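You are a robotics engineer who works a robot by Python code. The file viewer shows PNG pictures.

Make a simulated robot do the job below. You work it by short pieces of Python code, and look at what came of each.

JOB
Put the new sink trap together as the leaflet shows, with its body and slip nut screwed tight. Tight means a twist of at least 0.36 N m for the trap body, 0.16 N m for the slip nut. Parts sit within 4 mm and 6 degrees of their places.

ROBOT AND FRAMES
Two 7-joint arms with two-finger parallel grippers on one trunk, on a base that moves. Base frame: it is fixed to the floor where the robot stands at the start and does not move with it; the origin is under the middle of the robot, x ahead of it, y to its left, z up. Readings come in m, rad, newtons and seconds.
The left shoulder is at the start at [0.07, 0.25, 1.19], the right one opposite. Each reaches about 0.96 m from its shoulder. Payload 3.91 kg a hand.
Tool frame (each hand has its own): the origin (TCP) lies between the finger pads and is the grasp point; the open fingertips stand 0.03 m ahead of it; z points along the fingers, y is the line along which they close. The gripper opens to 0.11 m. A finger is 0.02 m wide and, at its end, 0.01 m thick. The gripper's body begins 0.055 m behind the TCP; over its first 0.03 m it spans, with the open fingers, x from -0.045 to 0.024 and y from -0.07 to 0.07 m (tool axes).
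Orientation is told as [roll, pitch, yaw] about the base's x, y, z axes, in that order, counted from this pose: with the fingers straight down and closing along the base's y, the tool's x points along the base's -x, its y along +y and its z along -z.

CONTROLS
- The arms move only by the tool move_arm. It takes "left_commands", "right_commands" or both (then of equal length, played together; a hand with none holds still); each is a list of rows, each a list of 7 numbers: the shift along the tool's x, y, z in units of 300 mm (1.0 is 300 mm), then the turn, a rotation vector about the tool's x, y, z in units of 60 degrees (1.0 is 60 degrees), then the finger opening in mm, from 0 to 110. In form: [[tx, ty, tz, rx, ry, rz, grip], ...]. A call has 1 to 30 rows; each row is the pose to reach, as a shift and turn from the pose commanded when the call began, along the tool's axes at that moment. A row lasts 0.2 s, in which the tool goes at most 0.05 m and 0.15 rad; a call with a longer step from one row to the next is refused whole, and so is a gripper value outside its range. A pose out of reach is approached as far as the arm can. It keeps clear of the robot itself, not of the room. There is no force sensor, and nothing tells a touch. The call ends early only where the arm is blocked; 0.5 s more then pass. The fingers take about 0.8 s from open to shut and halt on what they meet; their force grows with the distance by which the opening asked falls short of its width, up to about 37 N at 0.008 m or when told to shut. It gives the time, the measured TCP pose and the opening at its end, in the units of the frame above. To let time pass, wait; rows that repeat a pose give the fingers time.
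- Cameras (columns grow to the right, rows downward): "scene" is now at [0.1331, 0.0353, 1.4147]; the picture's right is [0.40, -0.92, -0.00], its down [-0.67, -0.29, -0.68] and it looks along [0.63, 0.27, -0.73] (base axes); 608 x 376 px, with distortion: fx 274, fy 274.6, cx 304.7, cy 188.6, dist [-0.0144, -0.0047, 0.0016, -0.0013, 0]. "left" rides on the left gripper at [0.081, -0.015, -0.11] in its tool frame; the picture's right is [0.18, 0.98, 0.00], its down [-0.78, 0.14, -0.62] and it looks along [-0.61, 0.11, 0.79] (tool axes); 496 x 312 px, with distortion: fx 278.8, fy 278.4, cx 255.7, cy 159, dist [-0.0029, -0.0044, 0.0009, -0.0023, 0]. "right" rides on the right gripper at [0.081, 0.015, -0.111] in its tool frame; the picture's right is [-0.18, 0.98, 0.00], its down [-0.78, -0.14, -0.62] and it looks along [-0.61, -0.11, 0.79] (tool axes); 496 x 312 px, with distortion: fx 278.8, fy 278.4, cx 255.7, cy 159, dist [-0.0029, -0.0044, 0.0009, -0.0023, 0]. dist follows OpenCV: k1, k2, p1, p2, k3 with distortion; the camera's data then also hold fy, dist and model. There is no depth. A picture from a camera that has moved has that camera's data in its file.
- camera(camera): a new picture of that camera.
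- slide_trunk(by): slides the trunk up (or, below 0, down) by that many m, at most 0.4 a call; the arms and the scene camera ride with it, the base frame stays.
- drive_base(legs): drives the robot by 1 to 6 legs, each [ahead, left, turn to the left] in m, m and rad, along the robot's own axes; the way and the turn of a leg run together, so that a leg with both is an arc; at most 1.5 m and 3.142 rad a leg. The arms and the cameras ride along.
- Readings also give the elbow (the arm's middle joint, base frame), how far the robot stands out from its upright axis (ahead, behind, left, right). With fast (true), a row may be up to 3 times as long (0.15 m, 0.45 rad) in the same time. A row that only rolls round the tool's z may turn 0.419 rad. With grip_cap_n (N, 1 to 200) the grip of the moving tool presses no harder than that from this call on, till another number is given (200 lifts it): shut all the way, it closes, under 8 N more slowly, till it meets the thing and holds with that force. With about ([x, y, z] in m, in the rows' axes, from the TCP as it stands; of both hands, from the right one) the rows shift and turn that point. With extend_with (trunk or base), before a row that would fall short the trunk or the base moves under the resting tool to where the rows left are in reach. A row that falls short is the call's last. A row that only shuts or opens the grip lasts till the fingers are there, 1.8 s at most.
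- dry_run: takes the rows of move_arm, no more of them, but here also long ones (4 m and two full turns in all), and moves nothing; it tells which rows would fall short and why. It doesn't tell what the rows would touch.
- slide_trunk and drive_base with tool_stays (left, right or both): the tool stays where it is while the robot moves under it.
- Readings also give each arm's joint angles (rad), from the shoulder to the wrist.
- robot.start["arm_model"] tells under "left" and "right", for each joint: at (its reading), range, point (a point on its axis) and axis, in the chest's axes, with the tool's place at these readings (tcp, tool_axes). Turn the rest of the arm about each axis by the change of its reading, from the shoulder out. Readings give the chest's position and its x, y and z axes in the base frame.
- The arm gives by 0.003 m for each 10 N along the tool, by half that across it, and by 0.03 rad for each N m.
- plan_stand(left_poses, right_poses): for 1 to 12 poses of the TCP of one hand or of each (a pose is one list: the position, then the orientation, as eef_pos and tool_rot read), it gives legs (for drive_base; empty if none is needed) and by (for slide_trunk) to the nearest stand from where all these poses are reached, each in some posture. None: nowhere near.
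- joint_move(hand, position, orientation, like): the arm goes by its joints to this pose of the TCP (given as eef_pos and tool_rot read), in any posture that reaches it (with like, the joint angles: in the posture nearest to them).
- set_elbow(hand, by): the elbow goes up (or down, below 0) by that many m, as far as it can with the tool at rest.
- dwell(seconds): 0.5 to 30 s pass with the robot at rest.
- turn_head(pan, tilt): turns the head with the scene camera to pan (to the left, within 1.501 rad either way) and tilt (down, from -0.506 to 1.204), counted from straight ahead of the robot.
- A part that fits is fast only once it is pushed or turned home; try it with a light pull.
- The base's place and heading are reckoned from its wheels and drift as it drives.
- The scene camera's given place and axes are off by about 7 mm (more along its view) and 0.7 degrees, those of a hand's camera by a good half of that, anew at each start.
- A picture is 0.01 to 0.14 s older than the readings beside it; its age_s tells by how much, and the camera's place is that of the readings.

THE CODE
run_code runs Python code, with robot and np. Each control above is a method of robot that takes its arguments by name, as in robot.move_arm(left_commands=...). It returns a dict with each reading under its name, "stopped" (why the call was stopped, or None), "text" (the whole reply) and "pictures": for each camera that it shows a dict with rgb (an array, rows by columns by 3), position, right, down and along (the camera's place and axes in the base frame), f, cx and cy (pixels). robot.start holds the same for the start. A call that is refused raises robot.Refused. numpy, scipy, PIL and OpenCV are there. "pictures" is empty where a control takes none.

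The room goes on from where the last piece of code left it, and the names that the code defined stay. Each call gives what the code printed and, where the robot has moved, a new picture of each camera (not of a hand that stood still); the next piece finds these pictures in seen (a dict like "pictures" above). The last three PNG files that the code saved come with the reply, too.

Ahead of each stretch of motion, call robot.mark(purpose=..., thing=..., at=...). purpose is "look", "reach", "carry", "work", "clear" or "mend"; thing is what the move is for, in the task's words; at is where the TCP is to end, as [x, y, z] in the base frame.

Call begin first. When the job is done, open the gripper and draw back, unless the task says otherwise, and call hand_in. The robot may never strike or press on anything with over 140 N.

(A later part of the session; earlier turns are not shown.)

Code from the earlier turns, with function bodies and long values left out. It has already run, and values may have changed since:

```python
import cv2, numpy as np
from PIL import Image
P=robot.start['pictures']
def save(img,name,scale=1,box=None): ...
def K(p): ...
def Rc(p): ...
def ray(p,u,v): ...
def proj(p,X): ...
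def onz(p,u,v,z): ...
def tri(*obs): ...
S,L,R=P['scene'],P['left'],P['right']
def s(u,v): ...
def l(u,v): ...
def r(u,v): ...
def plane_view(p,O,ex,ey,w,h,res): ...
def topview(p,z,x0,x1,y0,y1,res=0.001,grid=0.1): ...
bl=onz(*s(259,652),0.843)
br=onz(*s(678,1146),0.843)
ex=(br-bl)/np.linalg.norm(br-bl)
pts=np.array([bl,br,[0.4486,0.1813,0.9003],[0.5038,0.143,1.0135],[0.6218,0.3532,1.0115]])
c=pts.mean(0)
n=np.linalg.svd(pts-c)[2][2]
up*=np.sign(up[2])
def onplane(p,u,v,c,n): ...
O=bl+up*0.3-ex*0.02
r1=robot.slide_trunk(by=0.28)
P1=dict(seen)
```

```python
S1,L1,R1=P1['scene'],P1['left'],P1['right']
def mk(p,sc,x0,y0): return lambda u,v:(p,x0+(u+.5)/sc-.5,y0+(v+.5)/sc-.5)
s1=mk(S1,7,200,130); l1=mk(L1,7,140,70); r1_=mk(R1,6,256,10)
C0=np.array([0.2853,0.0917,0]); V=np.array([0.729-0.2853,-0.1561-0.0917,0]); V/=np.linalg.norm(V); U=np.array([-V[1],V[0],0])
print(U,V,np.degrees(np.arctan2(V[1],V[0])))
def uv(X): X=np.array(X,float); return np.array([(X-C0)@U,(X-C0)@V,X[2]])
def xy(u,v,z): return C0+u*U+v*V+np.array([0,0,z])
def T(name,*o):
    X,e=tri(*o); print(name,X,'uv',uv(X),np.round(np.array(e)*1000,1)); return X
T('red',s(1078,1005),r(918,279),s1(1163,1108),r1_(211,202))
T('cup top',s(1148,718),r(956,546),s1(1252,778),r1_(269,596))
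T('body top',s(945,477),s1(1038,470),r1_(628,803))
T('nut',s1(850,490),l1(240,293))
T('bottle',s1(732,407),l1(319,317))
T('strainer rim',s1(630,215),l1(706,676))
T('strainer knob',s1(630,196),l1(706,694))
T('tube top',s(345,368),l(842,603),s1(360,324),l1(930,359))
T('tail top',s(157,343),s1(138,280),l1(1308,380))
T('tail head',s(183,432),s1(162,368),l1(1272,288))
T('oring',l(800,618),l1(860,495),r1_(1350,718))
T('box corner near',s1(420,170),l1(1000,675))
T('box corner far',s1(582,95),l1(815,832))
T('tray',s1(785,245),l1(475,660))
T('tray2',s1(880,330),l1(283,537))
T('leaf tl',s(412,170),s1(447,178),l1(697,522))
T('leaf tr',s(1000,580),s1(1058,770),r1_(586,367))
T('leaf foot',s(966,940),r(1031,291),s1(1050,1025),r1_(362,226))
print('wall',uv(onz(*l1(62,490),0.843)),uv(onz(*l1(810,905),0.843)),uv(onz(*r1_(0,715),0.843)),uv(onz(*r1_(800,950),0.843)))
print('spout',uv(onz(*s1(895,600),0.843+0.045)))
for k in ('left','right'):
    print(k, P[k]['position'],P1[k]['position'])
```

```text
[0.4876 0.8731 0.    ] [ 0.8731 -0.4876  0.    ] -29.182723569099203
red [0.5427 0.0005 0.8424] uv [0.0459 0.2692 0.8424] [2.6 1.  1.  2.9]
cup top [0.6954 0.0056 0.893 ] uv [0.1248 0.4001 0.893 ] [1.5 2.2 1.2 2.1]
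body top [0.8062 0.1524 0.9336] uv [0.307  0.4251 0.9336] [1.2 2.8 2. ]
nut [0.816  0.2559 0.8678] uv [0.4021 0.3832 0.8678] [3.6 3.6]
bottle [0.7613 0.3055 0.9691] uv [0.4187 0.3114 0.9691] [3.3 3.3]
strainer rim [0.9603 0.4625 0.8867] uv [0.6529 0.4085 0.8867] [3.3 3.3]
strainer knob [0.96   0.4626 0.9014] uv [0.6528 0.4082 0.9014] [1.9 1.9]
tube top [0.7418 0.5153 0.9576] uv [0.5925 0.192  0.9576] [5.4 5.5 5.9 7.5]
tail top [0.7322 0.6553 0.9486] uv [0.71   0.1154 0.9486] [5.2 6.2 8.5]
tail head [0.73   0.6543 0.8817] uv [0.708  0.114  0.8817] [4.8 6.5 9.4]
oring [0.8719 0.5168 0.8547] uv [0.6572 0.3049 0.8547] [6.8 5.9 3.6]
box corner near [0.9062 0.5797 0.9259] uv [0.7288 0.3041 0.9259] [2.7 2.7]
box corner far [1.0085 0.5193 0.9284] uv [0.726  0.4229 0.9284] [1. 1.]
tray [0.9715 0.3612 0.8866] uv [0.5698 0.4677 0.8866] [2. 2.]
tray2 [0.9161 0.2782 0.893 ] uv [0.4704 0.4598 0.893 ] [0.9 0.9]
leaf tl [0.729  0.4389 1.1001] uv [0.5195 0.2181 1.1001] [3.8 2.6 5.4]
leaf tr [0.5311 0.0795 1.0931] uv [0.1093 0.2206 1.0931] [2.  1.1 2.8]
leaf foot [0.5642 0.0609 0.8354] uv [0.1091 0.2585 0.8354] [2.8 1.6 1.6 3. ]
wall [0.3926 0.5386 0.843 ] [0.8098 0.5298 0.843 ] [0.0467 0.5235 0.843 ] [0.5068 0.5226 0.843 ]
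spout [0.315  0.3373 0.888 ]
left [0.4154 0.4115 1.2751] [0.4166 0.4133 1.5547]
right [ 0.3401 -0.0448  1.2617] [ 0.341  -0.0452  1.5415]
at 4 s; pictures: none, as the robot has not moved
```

```python
from scipy.spatial.transform import Rotation as Rot, Slerp
from scipy.optimize import least_squares
R0=np.diag([-1.,1,-1])
def rpy2R(a): return Rot.from_euler('xyz',a).as_matrix()@R0
def R2rpy(R): return Rot.from_matrix(R@R0.T).as_euler('xyz')
def Rzx(z,x):
    z=np.array(z,float);z/=np.linalg.norm(z);x=np.array(x,float);x=x-z*(x@z);x/=np.linalg.norm(x);return np.array([x,np.cross(z,x),z]).T
Z=np.array([0,0,1.])
def pose6(p,R): return [float(a) for a in list(p)+list(R2rpy(R))]
AM=robot.start['arm_model']
def fk(hand,q):
    m=AM[hand];Rr=np.eye(3);t=np.zeros(3);pts=[]
    for i in range(7):
        p=np.array(m['point'][i]);a=np.array(m['axis'][i]);a=a/np.linalg.norm(a)
        pts.append(Rr@p+t)
        Ri=Rot.from_rotvec(a*(q[i]-m['at'][i])).as_matrix()
        t=Rr@(p-Ri@p)+t;Rr=Rr@Ri
    return Rr@np.array(m['tcp'])+t,Rr@np.array(m['tool_axes']).T,np.array(pts)
zt=0.843
LP=[pose6(xy(0.655,0.30,zt+0.03),Rzx(-Z,-U)),pose6(xy(0.653,0.408,zt+0.06),Rzx(-Z,-U)),pose6(xy(0.055,0.37,zt+0.07),Rzx(-Z,-V)),pose6(xy(0.055,0.37,zt+0.3),Rzx(-Z,-V)),
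    pose6(xy(0.30,0.42,zt+0.09),Rzx(-Z,-U)),pose6(xy(0.71,0.115,zt+0.05),Rzx(V,Z)),pose6(xy(0.055,0.37,zt+0.19),Rzx(-U,-Z))]
RP=[pose6(xy(0.043,0.37,zt+0.022),Rzx(U,Z)),pose6(xy(0.046,0.269,zt+0.03),Rzx(-Z,-U))]
ps=robot.plan_stand(left_poses=LP,right_poses=RP); print(ps['text'])
print('leg foot',onz(S,308,372,0),uv(onz(S,308,372,0)),uv(onz(S,178,198,0)),uv(onz(S,378,308,0)))
for px in [(80,272),(180,322),(285,375),(330,375),(400,375)]: print(px,onz(S,*px,0.0),onz(S,*px,0.3))
```

```text
code7:22: UserWarning: Gimbal lock detected. Setting third angle to zero since it is not possible to uniquely determine all angles.
  pose6(xy(0.30,0.42,zt+0.09),Rzx(-Z,-U)),pose6(xy(0.71,0.115,zt+0.05),Rzx(V,Z)),pose6(xy(0.055,0.37,zt+0.19),Rzx(-U,-Z))]
code7:23: UserWarning: Gimbal lock detected. Setting third angle to zero since it is not possible to uniquely determine all angles.
  RP=[pose6(xy(0.043,0.37,zt+0.022),Rzx(U,Z)),pose6(xy(0.046,0.269,zt+0.03),Rzx(-Z,-U))]
legs: [[0.075, 0.3, 0.0], [0.0, 0.0, -0.524]]
by: -0.4
leg foot [0.347  0.1113 0.    ] [0.0472 0.0443 0.    ] [ 1.3809 -0.0438  0.    ] [0.0465 0.4908 0.    ]
(80, 272) [0.2732 1.4525 0.    ] [0.2435 1.152  0.3   ]
(180, 322) [0.2897 0.764  0.    ] [0.2565 0.6095 0.3   ]
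(285, 375) [0.2975 0.1987 0.    ] [0.2626 0.164  0.3   ]
(330, 375) [0.3743 0.0191 0.    ] [0.3232 0.0226 0.3   ]
(400, 375) [ 0.493  -0.2616  0.    ] [ 0.4167 -0.1986  0.3   ]
at 4 s; pictures: scene
```

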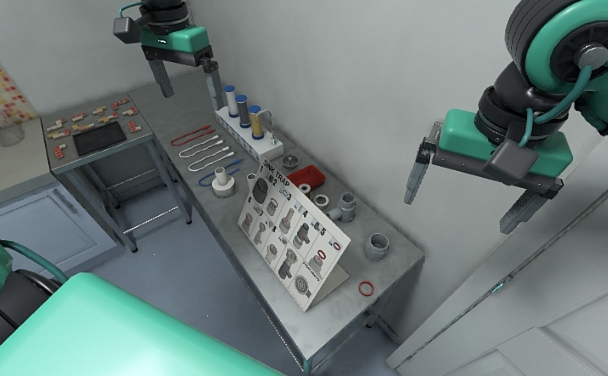

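```python
import warnings; warnings.filterwarnings('ignore')
def ik(hand,p,Rt,q0,elbow_w=0.0,elb=None,reg=0.003):
    lo,hi=np.array(AM[hand]['range']).T
    def f(q):
        t,Rq,pts=fk(hand,q)
        e=[(t-p),0.3*Rot.from_matrix(Rq@Rt.T).as_rotvec(),reg*(q-q0)]
        if elb is not None: e.append(elbow_w*(pts[3]-elb))
        return np.concatenate(e)
    s_=least_squares(f,np.clip(q0,lo+.021,hi-.021),bounds=(lo+.02,hi-.02),max_nfev=60)
    t,Rq,pts=fk(hand,s_.x)
    return s_.x,np.linalg.norm(t-p),np.linalg.norm(Rot.from_matrix(Rq@Rt.T).as_rotvec()),pts
leafpts=np.array([xy(u,0.072+0.148*k,0.843+0.255*k) for u in np.linspace(0.105,0.52,30) for k in np.linspace(0,1,15)])
def segd(a,b,Pn):
    d=b-a;t=np.clip((Pn-a)@d/(d@d),0,1);return np.linalg.norm(Pn-a-t[:,None]*d,axis=1).min()
def ev(hand,p,Rt,bu,bv,dh,cz,q0):
    h=np.arctan2(V[1],V[0])+dh;Rb=Rot.from_euler('z',h).as_matrix();c=xy(bu,bv,cz)
    pl=Rb.T@(p-c);sh=np.array(AM[hand]['point'][1]);w=pl-0.19*(Rb.T@Rt)[:,2]
    q,e,er,pts=ik(hand,pl,Rb.T@Rt,np.array(q0),0.02,(sh+w)/2+np.array([0,0.15*np.sign(sh[1]),0.2]))
    pw=pts@Rb.T+c
    return np.linalg.norm(w-sh),e,er,segd(pw[3],pw[5],leafpts),q
keys=[('cup0','left',xy(0.12,0.396,zt+0.05),Rzx(-Z,-V)),('oring','left',xy(0.655,0.30,zt+0.03),Rzx(-Z,-U)),('strainer','left',xy(0.653,0.408,zt+0.07),Rzx(-Z,-U)),
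('asm low','left',xy(0.055,0.37,zt+0.07),Rzx(-Z,-V)),('asm high','left',xy(0.055,0.37,zt+0.3),Rzx(-Z,-V)),('body','left',xy(0.30,0.42,zt+0.1),Rzx(-Z,-U)),('nut','left',xy(0.40,0.38,zt+0.035),Rzx(-Z,-U)),
('tail','left',xy(0.71,0.115,zt+0.05),Rzx(V+0.6*U,Z)),('tailins','left',xy(0.055,0.37,zt+0.19),Rzx(-U,-Z)),
('hold','right',xy(0.043,0.37,zt+0.022),Rzx(U,Z)),('red','right',xy(0.046,0.269,zt+0.03),Rzx(-Z,-U))]
for st in [(0.12,-0.31,0,1.40),(0.12,-0.31,0,1.33),(0.08,-0.31,-0.0,1.36),(0.12,-0.31,-0.2,1.36)]:
    print(st)
    for n,h,p,Rt in keys:
        d,e,er,cl,q=ev(h,p,Rt,*st,AM[h]['at'])
        print('  %-9s d=%.3f e=%.3f er=%.2f clear=%.3f'%(n,d,e,er,cl),np.round(q,2))
```

```text
(0.12, -0.31, 0, 1.4)
  cup0      d=0.757 e=0.313 er=0.32 clear=0.185 [-1.13  2.55  0.62  1.88  1.73 -0.5   1.06]
  oring     d=0.701 e=0.141 er=0.11 clear=0.155 [-1.13  2.43 -0.    1.56  2.42 -0.34  1.57]
  strainer  d=0.771 e=0.160 er=0.16 clear=0.183 [-1.13  2.55  0.02  1.41  2.64 -0.44  1.45]
  asm low   d=0.751 e=0.328 er=0.35 clear=0.200 [-1.13  2.55  0.69  1.94  1.7  -0.53  1.16]
  asm high  d=0.693 e=0.212 er=0.34 clear=0.303 [-1.13  2.55  0.99  1.86  1.83 -0.84  1.12]
  body      d=0.719 e=0.203 er=0.23 clear=0.180 [-1.13  2.55  0.51  1.71  1.92 -0.55  2.34]
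  nut       d=0.708 e=0.198 er=0.18 clear=0.132 [-1.13  2.55  0.31  1.71  1.99 -0.42  2.22]
  tail      d=0.596 e=0.000 er=0.00 clear=0.159 [ 0.13  1.11 -1.24  1.48 -1.04 -1.36 -0.56]
  tailins   d=0.726 e=0.256 er=0.33 clear=0.169 [-1.13  2.55  0.55  1.87  1.08  0.62  0.47]
  hold      d=0.815 e=0.031 er=0.07 clear=0.247 [ 0.82  0.06 -0.88  0.11 -0.69  1.48 -2.25]
  red       d=0.639 e=0.030 er=0.18 clear=0.060 [ 1.53  0.09 -2.55  1.5  -1.84  0.58 -2.98]
(0.12, -0.31, 0, 1.33)
  cup0      d=0.730 e=0.268 er=0.32 clear=0.140 [-1.13  2.55  0.7   1.86  1.77 -0.59  1.05]
  oring     d=0.671 e=0.083 er=0.08 clear=0.132 [-1.13  2.48  0.    1.49  2.56 -0.43  1.48]
  strainer  d=0.747 e=0.109 er=0.13 clear=0.169 [-1.13  2.55  0.07  1.32  2.65 -0.56  1.44]
  asm low   d=0.726 e=0.286 er=0.35 clear=0.155 [-1.13  2.55  0.77  1.92  1.74 -0.61  1.14]
  asm high  d=0.689 e=0.191 er=0.33 clear=0.276 [-1.13  2.55  1.1   1.83  1.86 -0.96  1.11]
  body      d=0.696 e=0.159 er=0.21 clear=0.149 [-1.13  2.55  0.6   1.67  1.94 -0.66  2.33]
  nut       d=0.678 e=0.145 er=0.16 clear=0.094 [-1.13  2.55  0.39  1.66  2.02 -0.52  2.2 ]
  tail      d=0.538 e=0.000 er=0.00 clear=0.159 [-0.02  1.24 -1.02  1.7  -1.01 -1.34 -0.67]
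  tailins   d=0.694 e=0.214 er=0.28 clear=0.120 [-1.13  2.55  0.62  1.84  1.05  0.63  0.54]
  hold      d=0.771 e=0.001 er=0.00 clear=0.259 [ 0.85  0.1  -0.84  0.23 -0.73  1.5  -2.14]
  red       d=0.605 e=0.030 er=0.18 clear=0.059 [ 1.68  0.1  -2.55  1.63 -1.76  0.59 -2.98]
(0.08, -0.31, -0.0, 1.36)
  cup0      d=0.728 e=0.265 er=0.30 clear=0.151 [-1.13  2.55  0.63  1.85  1.78 -0.55  1.01]
  oring     d=0.701 e=0.110 er=0.10 clear=0.133 [-1.13  2.39  0.    1.47  2.5  -0.42  1.45]
  strainer  d=0.772 e=0.135 er=0.15 clear=0.164 [-1.13  2.53  0.    1.32  2.72 -0.51  1.34]
  asm low   d=0.720 e=0.279 er=0.32 clear=0.166 [-1.13  2.55  0.7   1.91  1.73 -0.57  1.11]
  asm high  d=0.673 e=0.172 er=0.30 clear=0.284 [-1.13  2.55  1.03  1.81  1.86 -0.93  1.08]
  body      d=0.703 e=0.161 er=0.20 clear=0.158 [-1.13  2.55  0.51  1.65  1.98 -0.6   2.26]
  nut       d=0.693 e=0.157 er=0.16 clear=0.105 [-1.13  2.55  0.3   1.64  2.08 -0.46  2.11]
  tail      d=0.581 e=0.000 er=0.00 clear=0.159 [ 0.03  1.21 -1.08  1.54 -1.04 -1.29 -0.54]
  tailins   d=0.701 e=0.210 er=0.29 clear=0.131 [-1.13  2.55  0.54  1.82  1.04  0.69  0.51]
  hold      d=0.789 e=0.013 er=0.03 clear=0.260 [ 0.85  0.01 -0.77  0.11 -0.8   1.47 -2.21]
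  red       d=0.631 e=0.030 er=0.18 clear=0.063 [ 1.62  0.01 -2.55  1.53 -1.72  0.58 -2.98]
(0.12, -0.31, -0.2, 1.36)
  cup0      d=0.693 e=0.209 er=0.23 clear=0.148 [-1.13  2.55  0.53  1.79  1.83 -0.53  1.1 ]
  oring     d=0.654 e=0.000 er=0.00 clear=0.142 [ 0.44  1.15 -0.77  1.22  1.3  -1.18  1.72]
  strainer  d=0.723 e=0.086 er=0.10 clear=0.178 [-1.13  2.28  0.    1.31  2.56 -0.54  1.45]
  asm low   d=0.689 e=0.224 er=0.26 clear=0.157 [-1.13  2.55  0.62  1.85  1.78 -0.57  1.21]
  asm high  d=0.639 e=0.112 er=0.20 clear=0.284 [-1.13  2.55  0.97  1.73  1.89 -1.    1.17]
  body      d=0.659 e=0.103 er=0.12 clear=0.169 [-1.13  2.55  0.37  1.61  2.09 -0.57  2.3 ]
  nut       d=0.648 e=0.109 er=0.09 clear=0.115 [-1.13  2.55  0.13  1.64  2.24 -0.38  2.11]
  tail      d=0.556 e=0.000 er=0.00 clear=0.159 [-0.28  1.28 -0.98  1.64 -0.94 -1.53 -0.46]
  tailins   d=0.662 e=0.158 er=0.24 clear=0.123 [-1.13  2.55  0.41  1.79  1.24  0.79  0.38]
  hold      d=0.829 e=0.042 er=0.09 clear=0.250 [ 0.89 -0.11 -0.93  0.11 -0.77  1.45 -2.17]
  red       d=0.664 e=0.042 er=0.25 clear=0.063 [ 1.61 -0.13 -2.55  1.49 -1.79  0.56 -2.98]
at 4 s; pictures: none, as the robot has not moved
```

```python
seedL=np.array([1.2,0.3,-1.5,1.0,1.5,-1.2,0.0]); seedR=np.array(AM['right']['at'])
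def ev2(h,p,Rt,st):
    best=None
    for j7 in (-2,0,2):
        q0=(seedL if h=='left' else seedR).copy();q0[6]=j7
        o=ev(h,p,Rt,*st,q0)
        if best is None or o[1]+o[2]<best[1]+best[2]-1e-3: best=o
    return best
for st in [(0.12,-0.31,0,1.33),(0.10,-0.31,0,1.28),(0.08,-0.31,-0.1,1.28)]:
    print(st)
    for n,h,p,Rt in keys:
        d,e,er,cl,q=ev2(h,p,Rt,st)
        print('  %-9s d=%.3f e=%.3f er=%.2f clear=%.3f'%(n,d,e,er,cl),np.round(q,2))
```

```text
(0.12, -0.31, 0, 1.33)
  cup0      d=0.730 e=0.000 er=0.00 clear=0.081 [ 1.36 -0.02 -2.01  0.76  1.75 -1.12  0.78]
  oring     d=0.671 e=0.000 er=0.00 clear=0.142 [ 1.39  0.94 -2.07  1.14  1.77 -0.94  1.73]
  strainer  d=0.747 e=0.000 er=0.00 clear=0.133 [ 1.32  0.67 -1.84  0.61  1.82 -1.16  1.48]
  asm low   d=0.726 e=0.000 er=0.00 clear=0.088 [ 1.4  -0.11 -2.03  0.79  1.77 -1.14  0.9 ]
  asm high  d=0.689 e=0.000 er=0.00 clear=0.276 [ 1.86 -0.06 -2.13  1.03  2.14 -1.26  0.92]
  body      d=0.696 e=0.000 er=0.00 clear=0.131 [ 1.5   0.32 -2.08  0.99  1.83 -1.1   2.2 ]
  nut       d=0.678 e=0.000 er=0.00 clear=0.071 [ 1.42  0.51 -2.09  1.1   1.74 -0.99  2.14]
  tail      d=0.538 e=0.000 er=0.00 clear=0.159 [ 0.92  1.22 -2.21  1.7  -0.77 -1.59 -0.46]
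  tailins   d=0.694 e=0.000 er=0.00 clear=0.008 [ 1.    0.29 -1.33  1.01  2.84 -0.88 -1.87]
  hold      d=0.771 e=0.001 er=0.00 clear=0.259 [ 0.85  0.1  -0.87  0.22 -0.7   1.5  -2.14]
  red       d=0.605 e=0.000 er=0.00 clear=0.084 [ 1.4   0.32 -2.05  1.44 -1.68  1.03  2.76]
(0.1, -0.31, 0, 1.28)
  cup0      d=0.708 e=0.000 er=0.00 clear=0.084 [ 1.49  0.05 -2.08  0.92  1.84 -1.12  0.82]
  oring     d=0.661 e=0.000 er=0.00 clear=0.141 [ 1.49  1.01 -2.09  1.18  1.77 -1.02  1.7 ]
  strainer  d=0.741 e=0.000 er=0.00 clear=0.126 [ 1.41  0.73 -1.88  0.66  1.84 -1.22  1.48]
  asm low   d=0.703 e=0.000 er=0.00 clear=0.092 [ 1.54 -0.05 -2.11  0.95  1.88 -1.12  0.93]
  asm high  d=0.683 e=0.000 er=0.00 clear=0.272 [ 1.95 -0.02 -2.13  1.07  2.19 -1.31  0.89]
  body      d=0.682 e=0.000 er=0.00 clear=0.125 [ 1.61  0.38 -2.11  1.07  1.88 -1.13  2.19]
  nut       d=0.661 e=0.000 er=0.00 clear=0.065 [ 1.53  0.57 -2.14  1.18  1.78 -1.02  2.13]
  tail      d=0.508 e=0.000 er=0.00 clear=0.159 [ 0.93  1.38 -2.11  1.81 -0.83 -1.49 -0.53]
  tailins   d=0.670 e=0.000 er=0.00 clear=0.008 [ 1.06  0.38 -1.33  1.14  2.84 -0.84 -1.79]
  hold      d=0.741 e=0.000 er=0.00 clear=0.311 [ 0.88  0.3  -1.26  0.66 -0.31  1.24 -2.06]
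  red       d=0.591 e=0.000 er=0.00 clear=0.084 [ 1.5   0.3  -2.06  1.5  -1.6   1.06  2.8 ]
(0.08, -0.31, -0.1, 1.28)
  cup0      d=0.677 e=0.000 er=0.00 clear=0.101 [ 1.55  0.24 -2.15  1.1   1.85 -1.05  0.89]
  oring     d=0.655 e=0.000 er=0.00 clear=0.135 [ 1.74  1.07 -2.55  1.22 -1.11  0.85 -1.54]
  strainer  d=0.732 e=0.000 er=0.00 clear=0.135 [ 1.63  0.8  -2.55  0.75 -0.77  1.03 -1.78]
  asm low   d=0.671 e=0.000 er=0.00 clear=0.107 [ 1.6   0.13 -2.18  1.14  1.88 -1.05  1.01]
  asm high  d=0.649 e=0.000 er=0.00 clear=0.277 [ 2.02  0.15 -2.22  1.25  2.21 -1.24  0.93]
  body      d=0.657 e=0.000 er=0.00 clear=0.134 [ 1.65  0.56 -2.17  1.21  1.86 -1.09  2.22]
  nut       d=0.641 e=0.000 er=0.00 clear=0.070 [ 1.56  0.76 -2.17  1.28  1.76 -0.99  2.14]
  tail      d=0.515 e=0.000 er=0.00 clear=0.159 [ 0.79  1.48 -2.05  1.79 -0.83 -1.52 -0.42]
  tailins   d=0.644 e=0.000 er=0.00 clear=0.008 [ 1.    0.56 -1.27  1.27  2.84 -0.81 -1.79]
  hold      d=0.763 e=0.000 er=0.00 clear=0.290 [ 0.9   0.05 -1.07  0.4  -0.57  1.36 -2.04]
  red       d=0.622 e=0.000 er=0.00 clear=0.084 [ 1.49  0.12 -2.05  1.37 -1.55  1.08  2.74]
at 4 s; pictures: none, as the robot has not moved
```

```python
tgt=xy(0.10,-0.315,0)[:2]-np.array([0.0007,-0.0009]); th=np.arctan2(V[1],V[0])-0.003
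c_,s_=np.cos(-0.003),np.sin(-0.003); tgt=np.array([[c_,-s_],[s_,c_]])@tgt
Vm=np.array([[np.sin(th),-(1-np.cos(th))],[1-np.cos(th),np.sin(th)]])/th
tw=np.linalg.solve(Vm,tgt); print(tgt,tw,th)
robot.mark(purpose="reach",thing="stand in front of the sink trap parts",at=list(xy(0.527,0.182,1.443)))
r2=robot.drive_base(legs=[[float(tw[0]),float(tw[1]),float(th)]])
print(r2['text'])
r2=robot.turn_head(pan=0.2,tilt=0.85)
print(uv([*r2['robot x, y, heading'][:2],0]))
```

```text
[0.0593 0.3333] [-0.0273  0.3412] -0.512334610980132
clock: 6.5
left_eef_pos: [0.6953, 0.4701, 1.4442]
left_tool_rot: [0.0, -0.001, -0.499]
left_grip_width: 0.11
left_joint angles: [-0.302, 2.169, 0.37, 1.885, 2.119, -1.408, 0.471]
left_elbow: [0.4717, 0.7637, 1.6845]
right_eef_pos: [0.3969, 0.0797, 1.4318]
right_tool_rot: [0.0, 0.003, -0.495]
right_grip_width: 0.11
right_joint angles: [1.641, 0.461, -1.192, 2.087, -1.304, 1.89, -1.459]
right_elbow: [0.2449, -0.2349, 1.5068]
trunk travel left (down, up): [-0.905, 0.035]
robot x, y, heading: [0.0563, 0.3345, -0.494]
stands out: [0.549, 0.29, 0.662, 0.488]
chest position: [0.0615, 0.3319, 1.4691]
chest axes: [[0.8797, -0.4755, -0.0032], [0.4755, 0.8797, 0.0006], [0.0025, -0.0021, 1.0]]
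head pan, tilt: [0.407, 0.819]
[ 0.1003 -0.3183  0.    ]
at 8 s; pictures: scene, right, left
```

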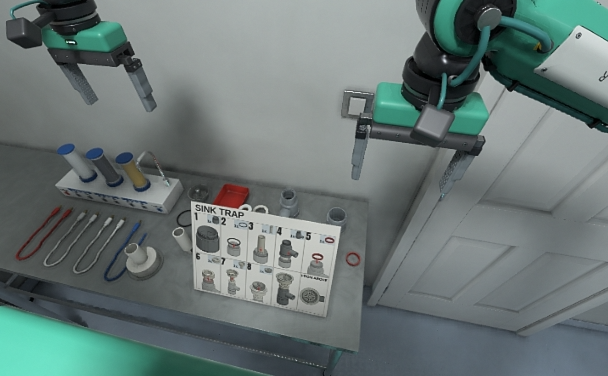

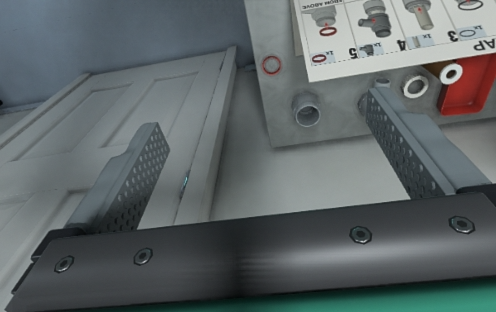

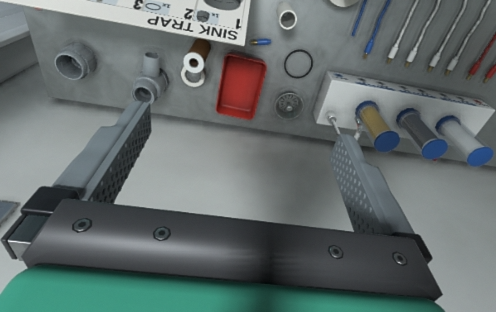

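```python
P2=dict(seen); S2,L2,R2=P2['scene'],P2['left'],P2['right']
save(S2['rgb'],'a.png',5,(100,80,400,360))
save(L2['rgb'],'b.png',4,(20,0,400,160))
save(R2['rgb'],'c.png',6,(240,0,496,160))
```

```text
at 8 s; pictures: a.png, b.png, c.png
```

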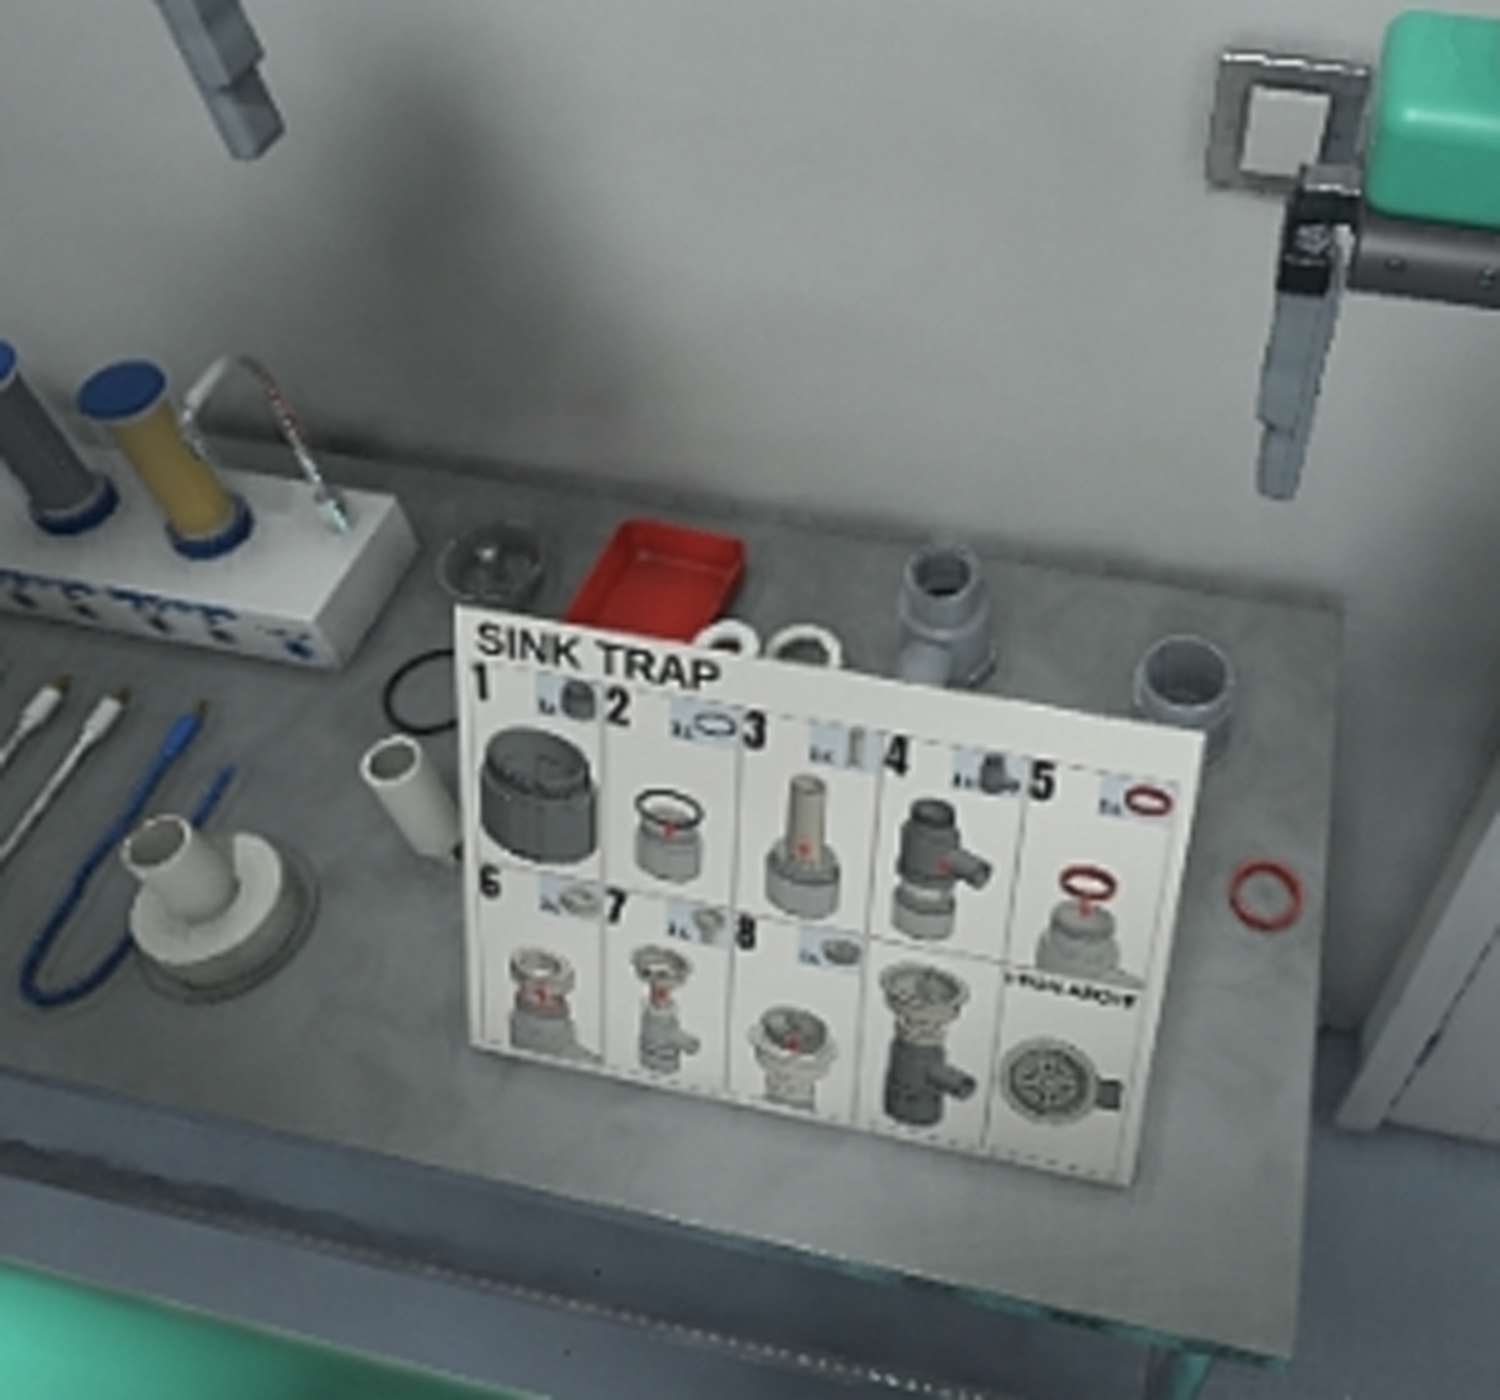

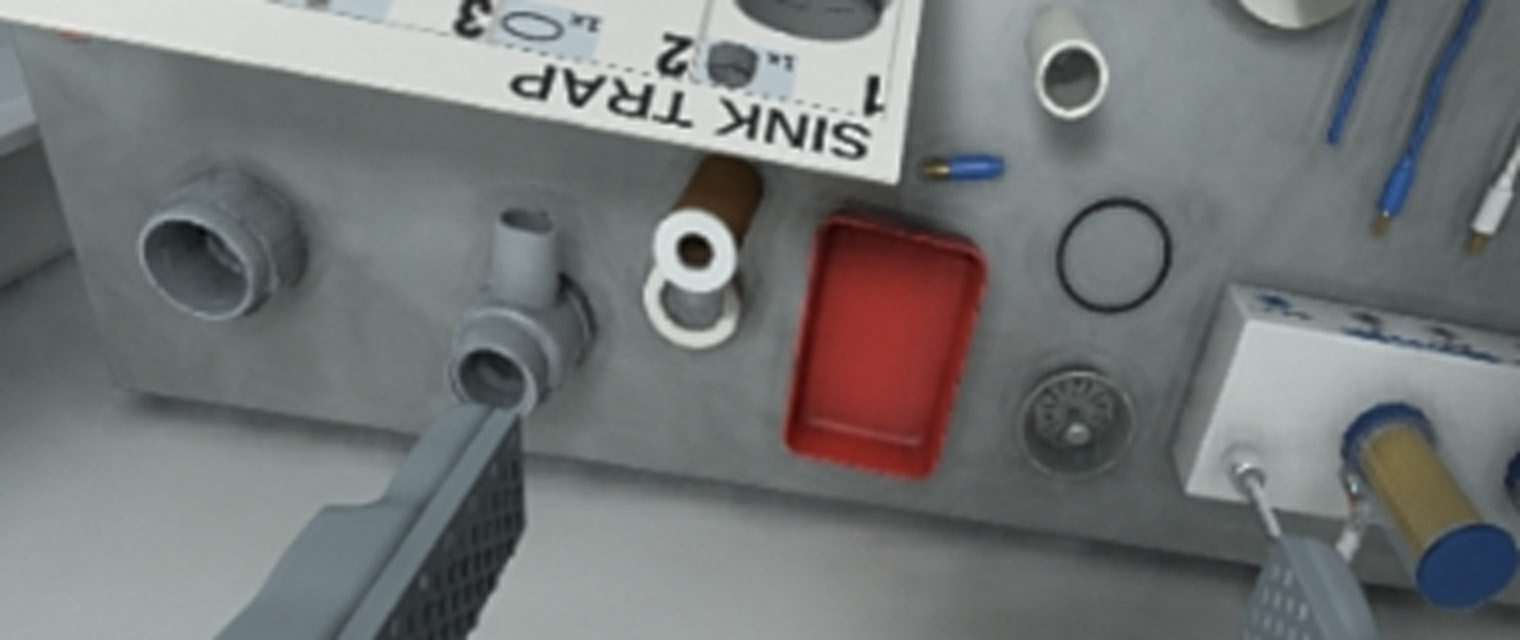

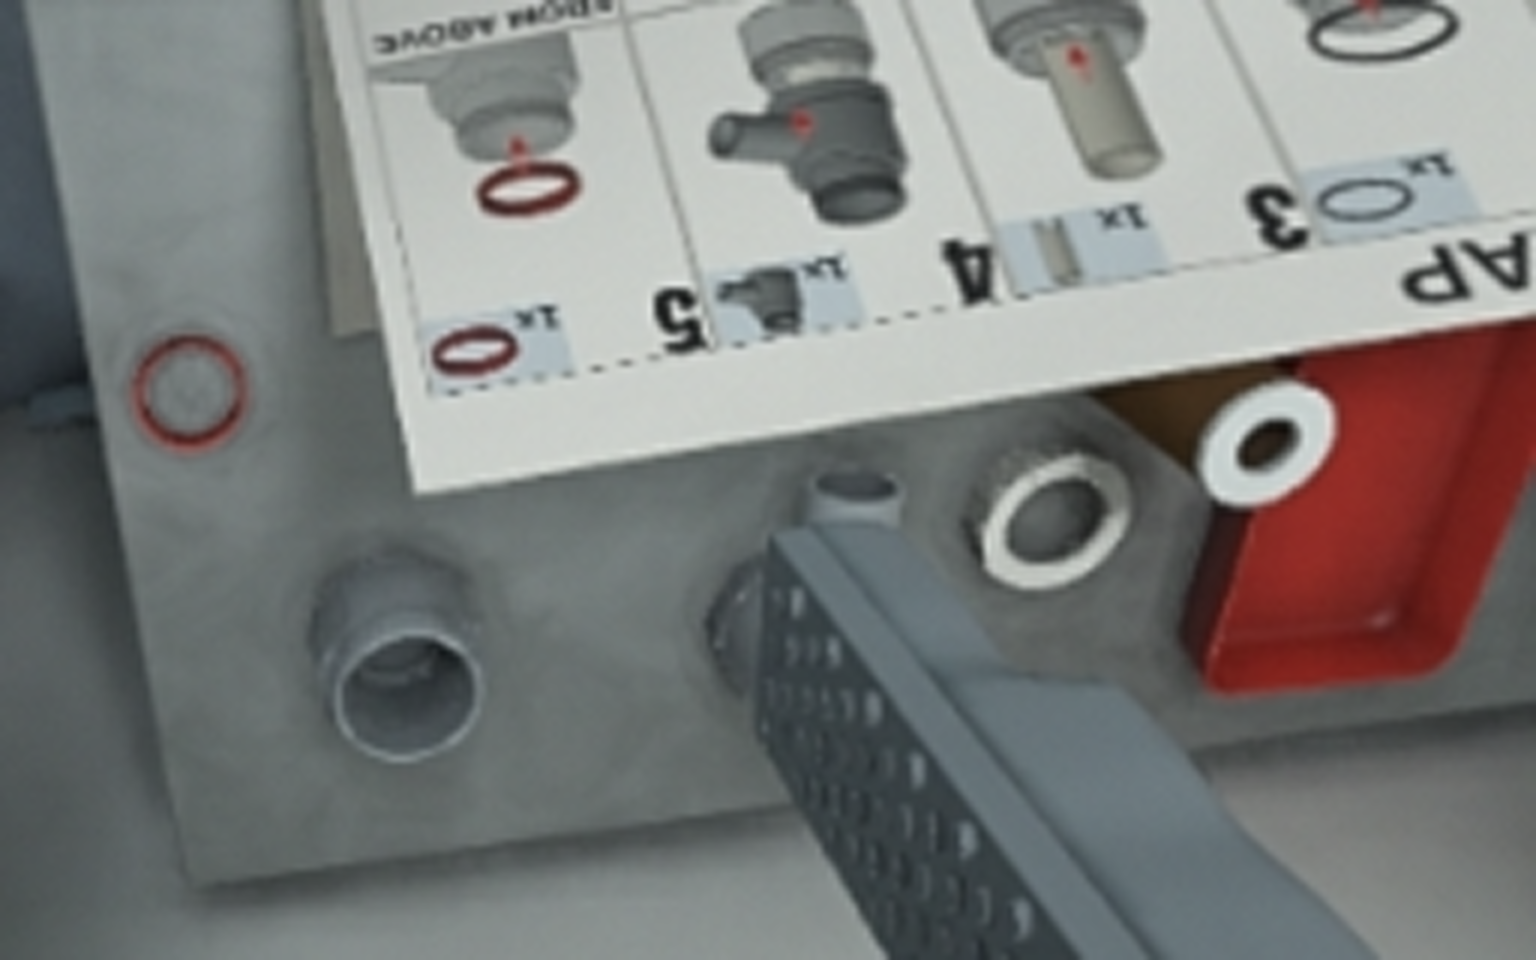

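```python
PICS={}
def reg(name,p,cam,old=False): p['id']=name;p['cam']=cam;p['old']=old;PICS[name]=p;return p
for n,PP,o in (('0',P,True),('1',P1,True),('2',P2,False)):
    for c in ('scene','left','right'): reg(c[0]+n,PP[c],c,o)
s2=mk(S2,5,100,80);l2=mk(L2,4,20,0);r2_=mk(R2,6,240,0)
OBS={
'red':[s(1078,1005),r(918,279),s1(1163,1108),r1_(211,202),s2(1265,895),r2_(190,393)],
'cup':[s(1148,718),r(956,546),s1(1252,778),r1_(269,596),s2(1184,671),l2(199,265),r2_(408,696)],
'body':[s(945,477),s1(1038,470),r1_(628,803),s2(941,572),l2(495,378)],
'nut':[s1(850,490),l1(240,293),l2(691,299),r2_(1056,521)],
'bottle':[s1(732,407),l1(319,317),l2(695,249),r2_(1267,444)],
'strainer':[s1(630,215),l1(706,676),s2(492,565),l2(1078,425)],
'knob':[s1(630,196),l1(706,694),l2(1077,433)],
'tube':[s(345,368),l(842,603),s1(360,324),l1(930,359),s2(391,760),l2(1071,79)],
'tail':[s(157,343),s1(138,280),l1(1308,380),s2(157,843)],
'tailhead':[s(183,432),s1(162,368),l1(1272,288),s2(206,898)],
'oring':[l(800,618),l1(860,495),r1_(1350,718),l2(1114,255)],
'boxn':[s1(420,170),l1(1000,675),s2(320,622),l2(1247,322)],
'boxf':[s1(582,95),l1(815,832),s2(392,495),l2(1186,492)],
'tl':[s(412,170),s1(447,178),l1(697,522),s2(455,604),l2(897,183)],
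'tr':[s(1000,580),s1(1058,770),r1_(586,367),s2(1206,734),r2_(414,494)],
'foot':[s(966,940),r(1031,291),s1(1050,1025),r1_(362,226),r2_(332,338)],
'bl':[s(259,652),l(872,288),s1(262,655),s2(470,1048)],
'br':[s(678,1146),s2(1131,1186)],
'above':[s(655,962),r(1383,52),s1(708,1082),s2(1049,1080)],
'red5':[s(793,729),r(1416,326),s1(852,873),r1_(742,152),s2(1087,883),r2_(528,189)],
'red5i':[s(898,646),s1(958,812),r1_(665,267),s2(1148,800),r2_(475,349)],
'or2':[s(477,456),l(526,455),r1_(1368,402),s2(668,808),r2_(1383,28)],
'or2i':[s(546,372),l(398,551),l1(301,96),r1_(1331,522),s2(715,724),l2(533,25),r2_(1364,199)],
'tcb':[(S,456,205),r(717,570),s2(1342,603),l2(113,388),r2_(192,886)],
'tcf':[(S,309,329),s2(1290,1357)],
'spout':[l2(526,220),r2_(856,486)],
}
MOUNT={c:np.zeros(6) for c in ('scene','left','right')}
def corrected(p,m,old=np.zeros(3),n=np.zeros(6)):
    Rn=Rc(p);pos=np.array(p['position'])+Rn@m[:3]+n[:3];Rn=Rot.from_rotvec(n[3:]).as_matrix()@Rn@Rot.from_rotvec(m[3:]).as_matrix()
    if p.get('old'):
        Rz=Rot.from_euler('z',old[2]).as_matrix();pos=Rz@pos+np.array([old[0],old[1],0]);Rn=Rz@Rn
    return pos,Rn
def nrm(p,u,v): return cv2.undistortPoints(np.array([[[u,v]]],float),K(p),np.array(p['dist'],float))[0,0]
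def bundle(OBS,verbose=True):
    names=list(OBS);ids=sorted({o[0]['id'] for v in OBS.values() for o in v});cams=['scene','left','right']
    X0=np.array([tri(*[o[:3] for o in OBS[n]])[0] for n in names])
    ob=[(i,ids.index(o[0]['id']),nrm(*o[:3]),(o[3] if len(o)>3 else 0.4)) for i,n in enumerate(names) for o in OBS[n]]
    I=np.array([o[0] for o in ob]);J=np.array([o[1] for o in ob]);N=np.array([o[2] for o in ob]);SG=np.array([o[3] for o in ob])
    sm=np.array([[.004,.004,.006,.007,.007,.007],[.0025,.0025,.0035,.004,.004,.004],[.0025,.0025,.0035,.004,.004,.004]]);sn=np.array([.0009]*3+[.0012]*3)
    def un(x): return x[:18].reshape(3,6),x[18:21],x[21:21+6*len(ids)].reshape(-1,6),x[21+6*len(ids):].reshape(-1,3)
    def f(x):
        m,old,n,X=un(x);cp=[corrected(PICS[k],m[cams.index(PICS[k]['cam'])],old,n[j]) for j,k in enumerate(ids)]
        pos=np.array([c[0] for c in cp]);RR=np.array([c[1] for c in cp])
        Xc=np.einsum('ni,nij->nj',X[I]-pos[J],RR[J]);e=(Xc[:,:2]/Xc[:,2:]-N)*277/SG[:,None]
        return np.concatenate([e.ravel(),(m/sm).ravel(),old/0.02,(n/sn).ravel()])
    so=least_squares(f,np.concatenate([np.zeros(21+6*len(ids)),X0.ravel()]),loss='soft_l1',x_scale=0.001)
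    m,old,n,X=un(so.x);cov=np.linalg.inv(so.jac.T@so.jac);sd=np.sqrt(np.diag(cov));e=so.fun[:2*len(ob)].reshape(-1,2)*SG[:,None]
    if verbose:
        print('rms px',np.sqrt((e**2).mean()),'old',old);print(m);print(sd[:18].reshape(3,6))
        for k,o in enumerate(ob):
            if np.abs(e[k]).max()>1.0: print('  out',names[o[0]],ids[o[1]],e[k])
    return dict(zip(cams,m)),dict(zip(names,X)),dict(zip(names,un(sd)[3])),old,dict(zip(ids,n))
MOUNT,X,SD,OLD,PN=bundle(OBS)
for n in X: print('%-9s'%n,uv(X[n]),np.round(SD[n]*1000,1))
```

```text
rms px 0.33149113864182705 old [ 0.0009 -0.0024  0.0098]
[[ 0.0004 -0.002   0.0039 -0.0063  0.0064  0.0008]
 [ 0.0031 -0.0007 -0.0074 -0.0008  0.0084  0.0042]
 [-0.002   0.0004  0.0052 -0.0026 -0.0112 -0.0019]]
[[0.0027 0.0025 0.0048 0.0028 0.0039 0.0032]
 [0.0031 0.002  0.0052 0.0024 0.0047 0.0035]
 [0.0027 0.0019 0.0048 0.0026 0.0042 0.0032]]
  out body r1 [1.0643 0.2481]
  out oring l0 [-1.1882 -0.0268]
  out boxn l1 [-1.0445 -0.1432]
  out boxn s2 [-1.806  -0.1823]
  out tcb s0 [ 0.0312 -2.0235]
  out tcb s2 [-0.1527  1.9753]
red       [0.0469 0.28   0.8255] [4.1 3.6 5.9]
cup       [0.1262 0.4099 0.8819] [4.2 3.8 5.2]
body      [0.3116 0.4328 0.9203] [4.3 4.  5.4]
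nut       [0.4148 0.3926 0.8398] [4.3 4.1 5.6]
bottle    [0.4309 0.3185 0.9455] [3.9 3.8 5.1]
strainer  [0.6921 0.434  0.8337] [5.3 4.8 6.7]
knob      [0.6884 0.4304 0.8544] [5.2 4.7 6.6]
tube      [0.6132 0.1967 0.9341] [3.9 3.9 5. ]
tail      [0.7332 0.1162 0.9232] [4.4 4.4 5.7]
tailhead  [0.7318 0.1145 0.8537] [4.5 4.6 6.2]
oring     [0.6867 0.3154 0.819 ] [4.3 4.6 5.6]
boxn      [0.7691 0.3219 0.8773] [5.  4.8 6.6]
boxf      [0.7704 0.4481 0.8797] [5.7 5.  6.9]
tl        [0.5315 0.2221 1.0852] [3.7 3.5 4.7]
tr        [0.1097 0.2259 1.0868] [3.7 3.2 4.6]
foot      [0.1097 0.2669 0.823 ] [4.2 3.6 6.2]
bl        [0.5317 0.0703 0.8196] [4.  3.9 6. ]
br        [0.107  0.0756 0.8272] [4.  3.4 6.6]
above     [0.1637 0.1052 0.883 ] [3.5 3.3 5. ]
red5      [0.1583 0.1734 1.0002] [3.6 3.2 4.6]
red5i     [0.1333 0.2021 1.0492] [3.6 3.2 4.7]
or2       [0.4003 0.1693 0.9991] [3.5 3.4 4.7]
or2i      [0.3761 0.2001 1.0484] [3.5 3.3 4.6]
tcb       [0.0102 0.5449 0.8144] [5.1 4.5 6.4]
tcf       [0.0043 0.0079 0.8111] [3.7 3.3 6.9]
spout     [0.3172 0.3503 0.8643] [4.1 3.9 5.6]
at 8 s; pictures: none, as the robot has not moved
```

```python
NOM={'left':dict(pos=np.array([0.081,-0.015,-0.11])),'right':dict(pos=np.array([0.081,0.015,-0.111]))}
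for h in ('left','right'):
    for rd,pp in ((robot.start,P),(r1,P1),(r2,P2)):
        Rt=rpy2R(rd[h+'_tool_rot']);print(h,Rt.T@(pp[h]['position']-np.array(rd[h+'_eef_pos'])),(Rt.T@Rc(pp[h])).T.ravel())
def toolcam(h,p,rd):
    Rt=rpy2R(rd[h+'_tool_rot']);q=dict(p);q['position']=NOM[h]['pos'];M=Rt.T@Rc(p);q['right'],q['down'],q['along']=M.T;return q
ims=[]
for h in ('left','right'):
    q=toolcam(h,P2[h],r2);av=np.mean([P[h]['rgb'],P1[h]['rgb'],P2[h]['rgb']],0).astype(np.uint8)
    im=cv2.resize(P2[h]['rgb'][60:280,40:490],None,fx=3.4,fy=3.4,interpolation=cv2.INTER_CUBIC)
    im=(255*(im/255.)**0.6).astype(np.uint8)
    for y in (-.055,.055):
        for pts in ([[.01,y,-.03],[.01,y,.03],[-.01,y,.03],[-.01,y,-.03]],[[.01,y,.03],[.01,y+np.sign(y)*.01,.03]]):
            w=(proj(q,pts)-[40,60]+.5)*3.4-.5;cv2.polylines(im,[np.round(w*16).astype(np.int32)],False,(255,0,0),1,cv2.LINE_AA,4)
    ims.append(im)
Image.fromarray(np.vstack(ims)).save('a.png')
```

```text
left [ 0.082  -0.0157 -0.1117] [ 0.1781  0.984   0.0017 -0.7752  0.1414 -0.6156 -0.606   0.1083  0.788 ]
left [ 0.0798 -0.0137 -0.1115] [ 0.1788  0.9839  0.0029 -0.7757  0.1428 -0.6148 -0.6053  0.1077  0.7887]
left [ 0.0811 -0.0152 -0.1112] [ 0.179   0.9839  0.001  -0.7754  0.1417 -0.6153 -0.6055  0.1093  0.7883]
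right [ 0.079   0.0154 -0.109 ] [-0.1781  0.984   0.0012 -0.7758 -0.1397 -0.6153 -0.6053 -0.1105  0.7883]
right [ 0.0803  0.0131 -0.1094] [-0.1793  0.9838  0.0005 -0.7741 -0.1408 -0.6173 -0.6072 -0.1111  0.7868]
right [ 0.0802  0.0133 -0.1102] [-0.18    0.9837 -0.0008 -0.7747 -0.1423 -0.6161 -0.6062 -0.1103  0.7876]
at 8 s; pictures: a.png
```

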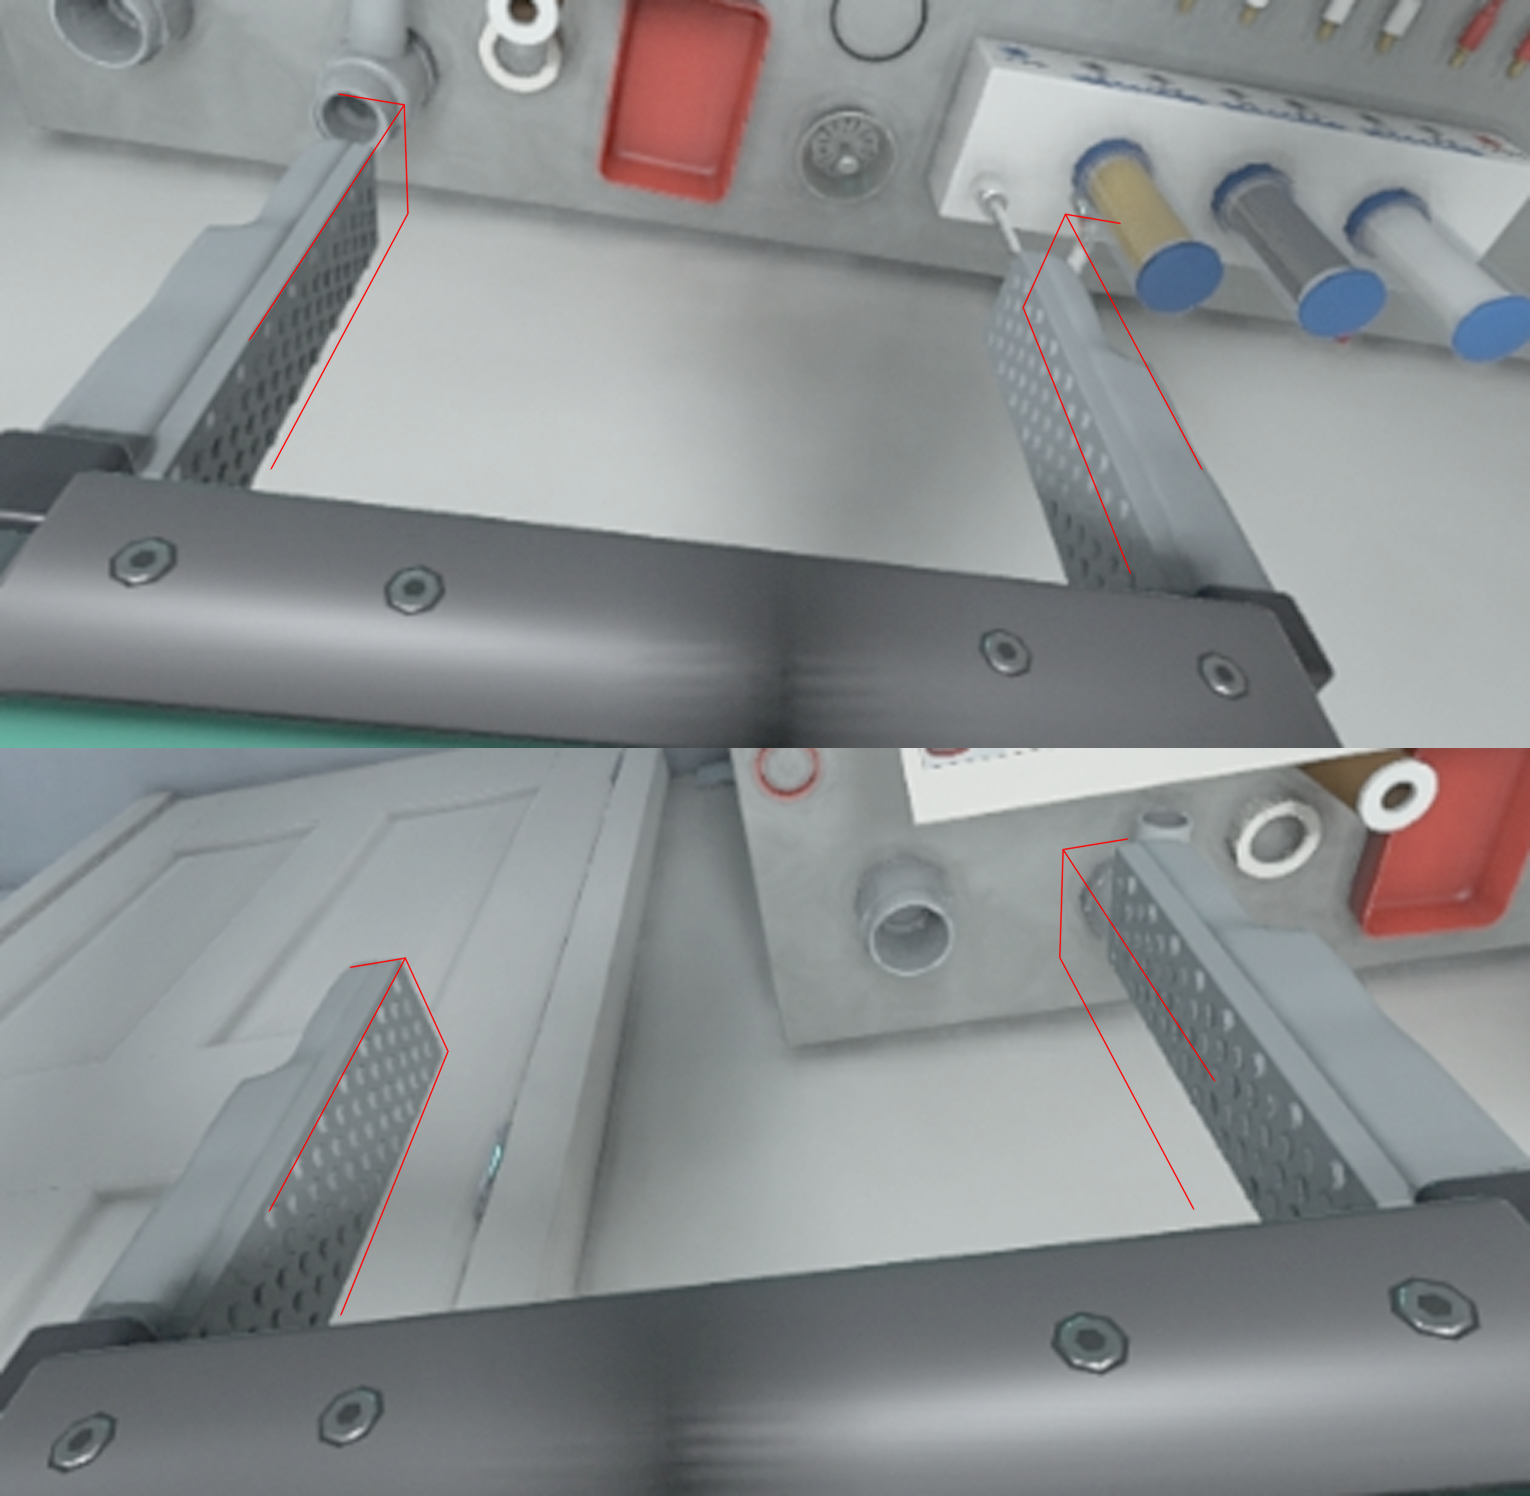

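```python
def crop(img,cx,cy,hw,hh,sc,gamma=0.7,ticks=True):
    x0,y0=int(cx-hw),int(cy-hh);pad=cv2.copyMakeBorder(img,200,200,200,200,cv2.BORDER_CONSTANT)
    a=pad[y0+200:y0+200+2*hh,x0+200:x0+200+2*hw];a=cv2.resize(a,None,fx=sc,fy=sc,interpolation=cv2.INTER_CUBIC)
    a=(255*(a/255.)**gamma).astype(np.uint8)
    if ticks:
        for x in range((x0//10+1)*10,x0+2*hw,10):
            u=int((x-x0+.5)*sc);cv2.line(a,(u,0),(u,8),(255,255,0),1);cv2.putText(a,str(x),(u-12,20),0,0.4,(255,255,0),1)
        for y in range((y0//10+1)*10,y0+2*hh,10):
            v=int((y-y0+.5)*sc);cv2.line(a,(0,v),(8,v),(255,255,0),1);cv2.putText(a,str(y),(10,v+4),0,0.4,(255,255,0),1)
    return a
row1=np.hstack([crop(L2['rgb'],145,120,20,30,9),crop(L['rgb'],145,120,20,30,9),crop(L1['rgb'],340,150,20,30,9),crop(L['rgb'],340,150,20,30,9)])
row2=np.hstack([crop(R2['rgb'],160,140,20,30,9),crop(R['rgb'],160,140,20,30,9),crop(R1['rgb'],372,105,20,30,9),crop(R['rgb'],372,105,20,30,9)])
Image.fromarray(np.vstack([row1,row2])).save('a.png')
row1=np.hstack([crop(L2['rgb'],x,y,15,15,12) for x,y in [(83,225),(161,233),(335,251),(399,258)]])
row2=np.hstack([crop(R2['rgb'],x,y,15,15,12) for x,y in [(64,264),(143,256),(360,235),(461,225)]])
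Image.fromarray(np.vstack([row1,row2])).save('b.png')
```

```text
at 8 s; pictures: a.png, b.png
```

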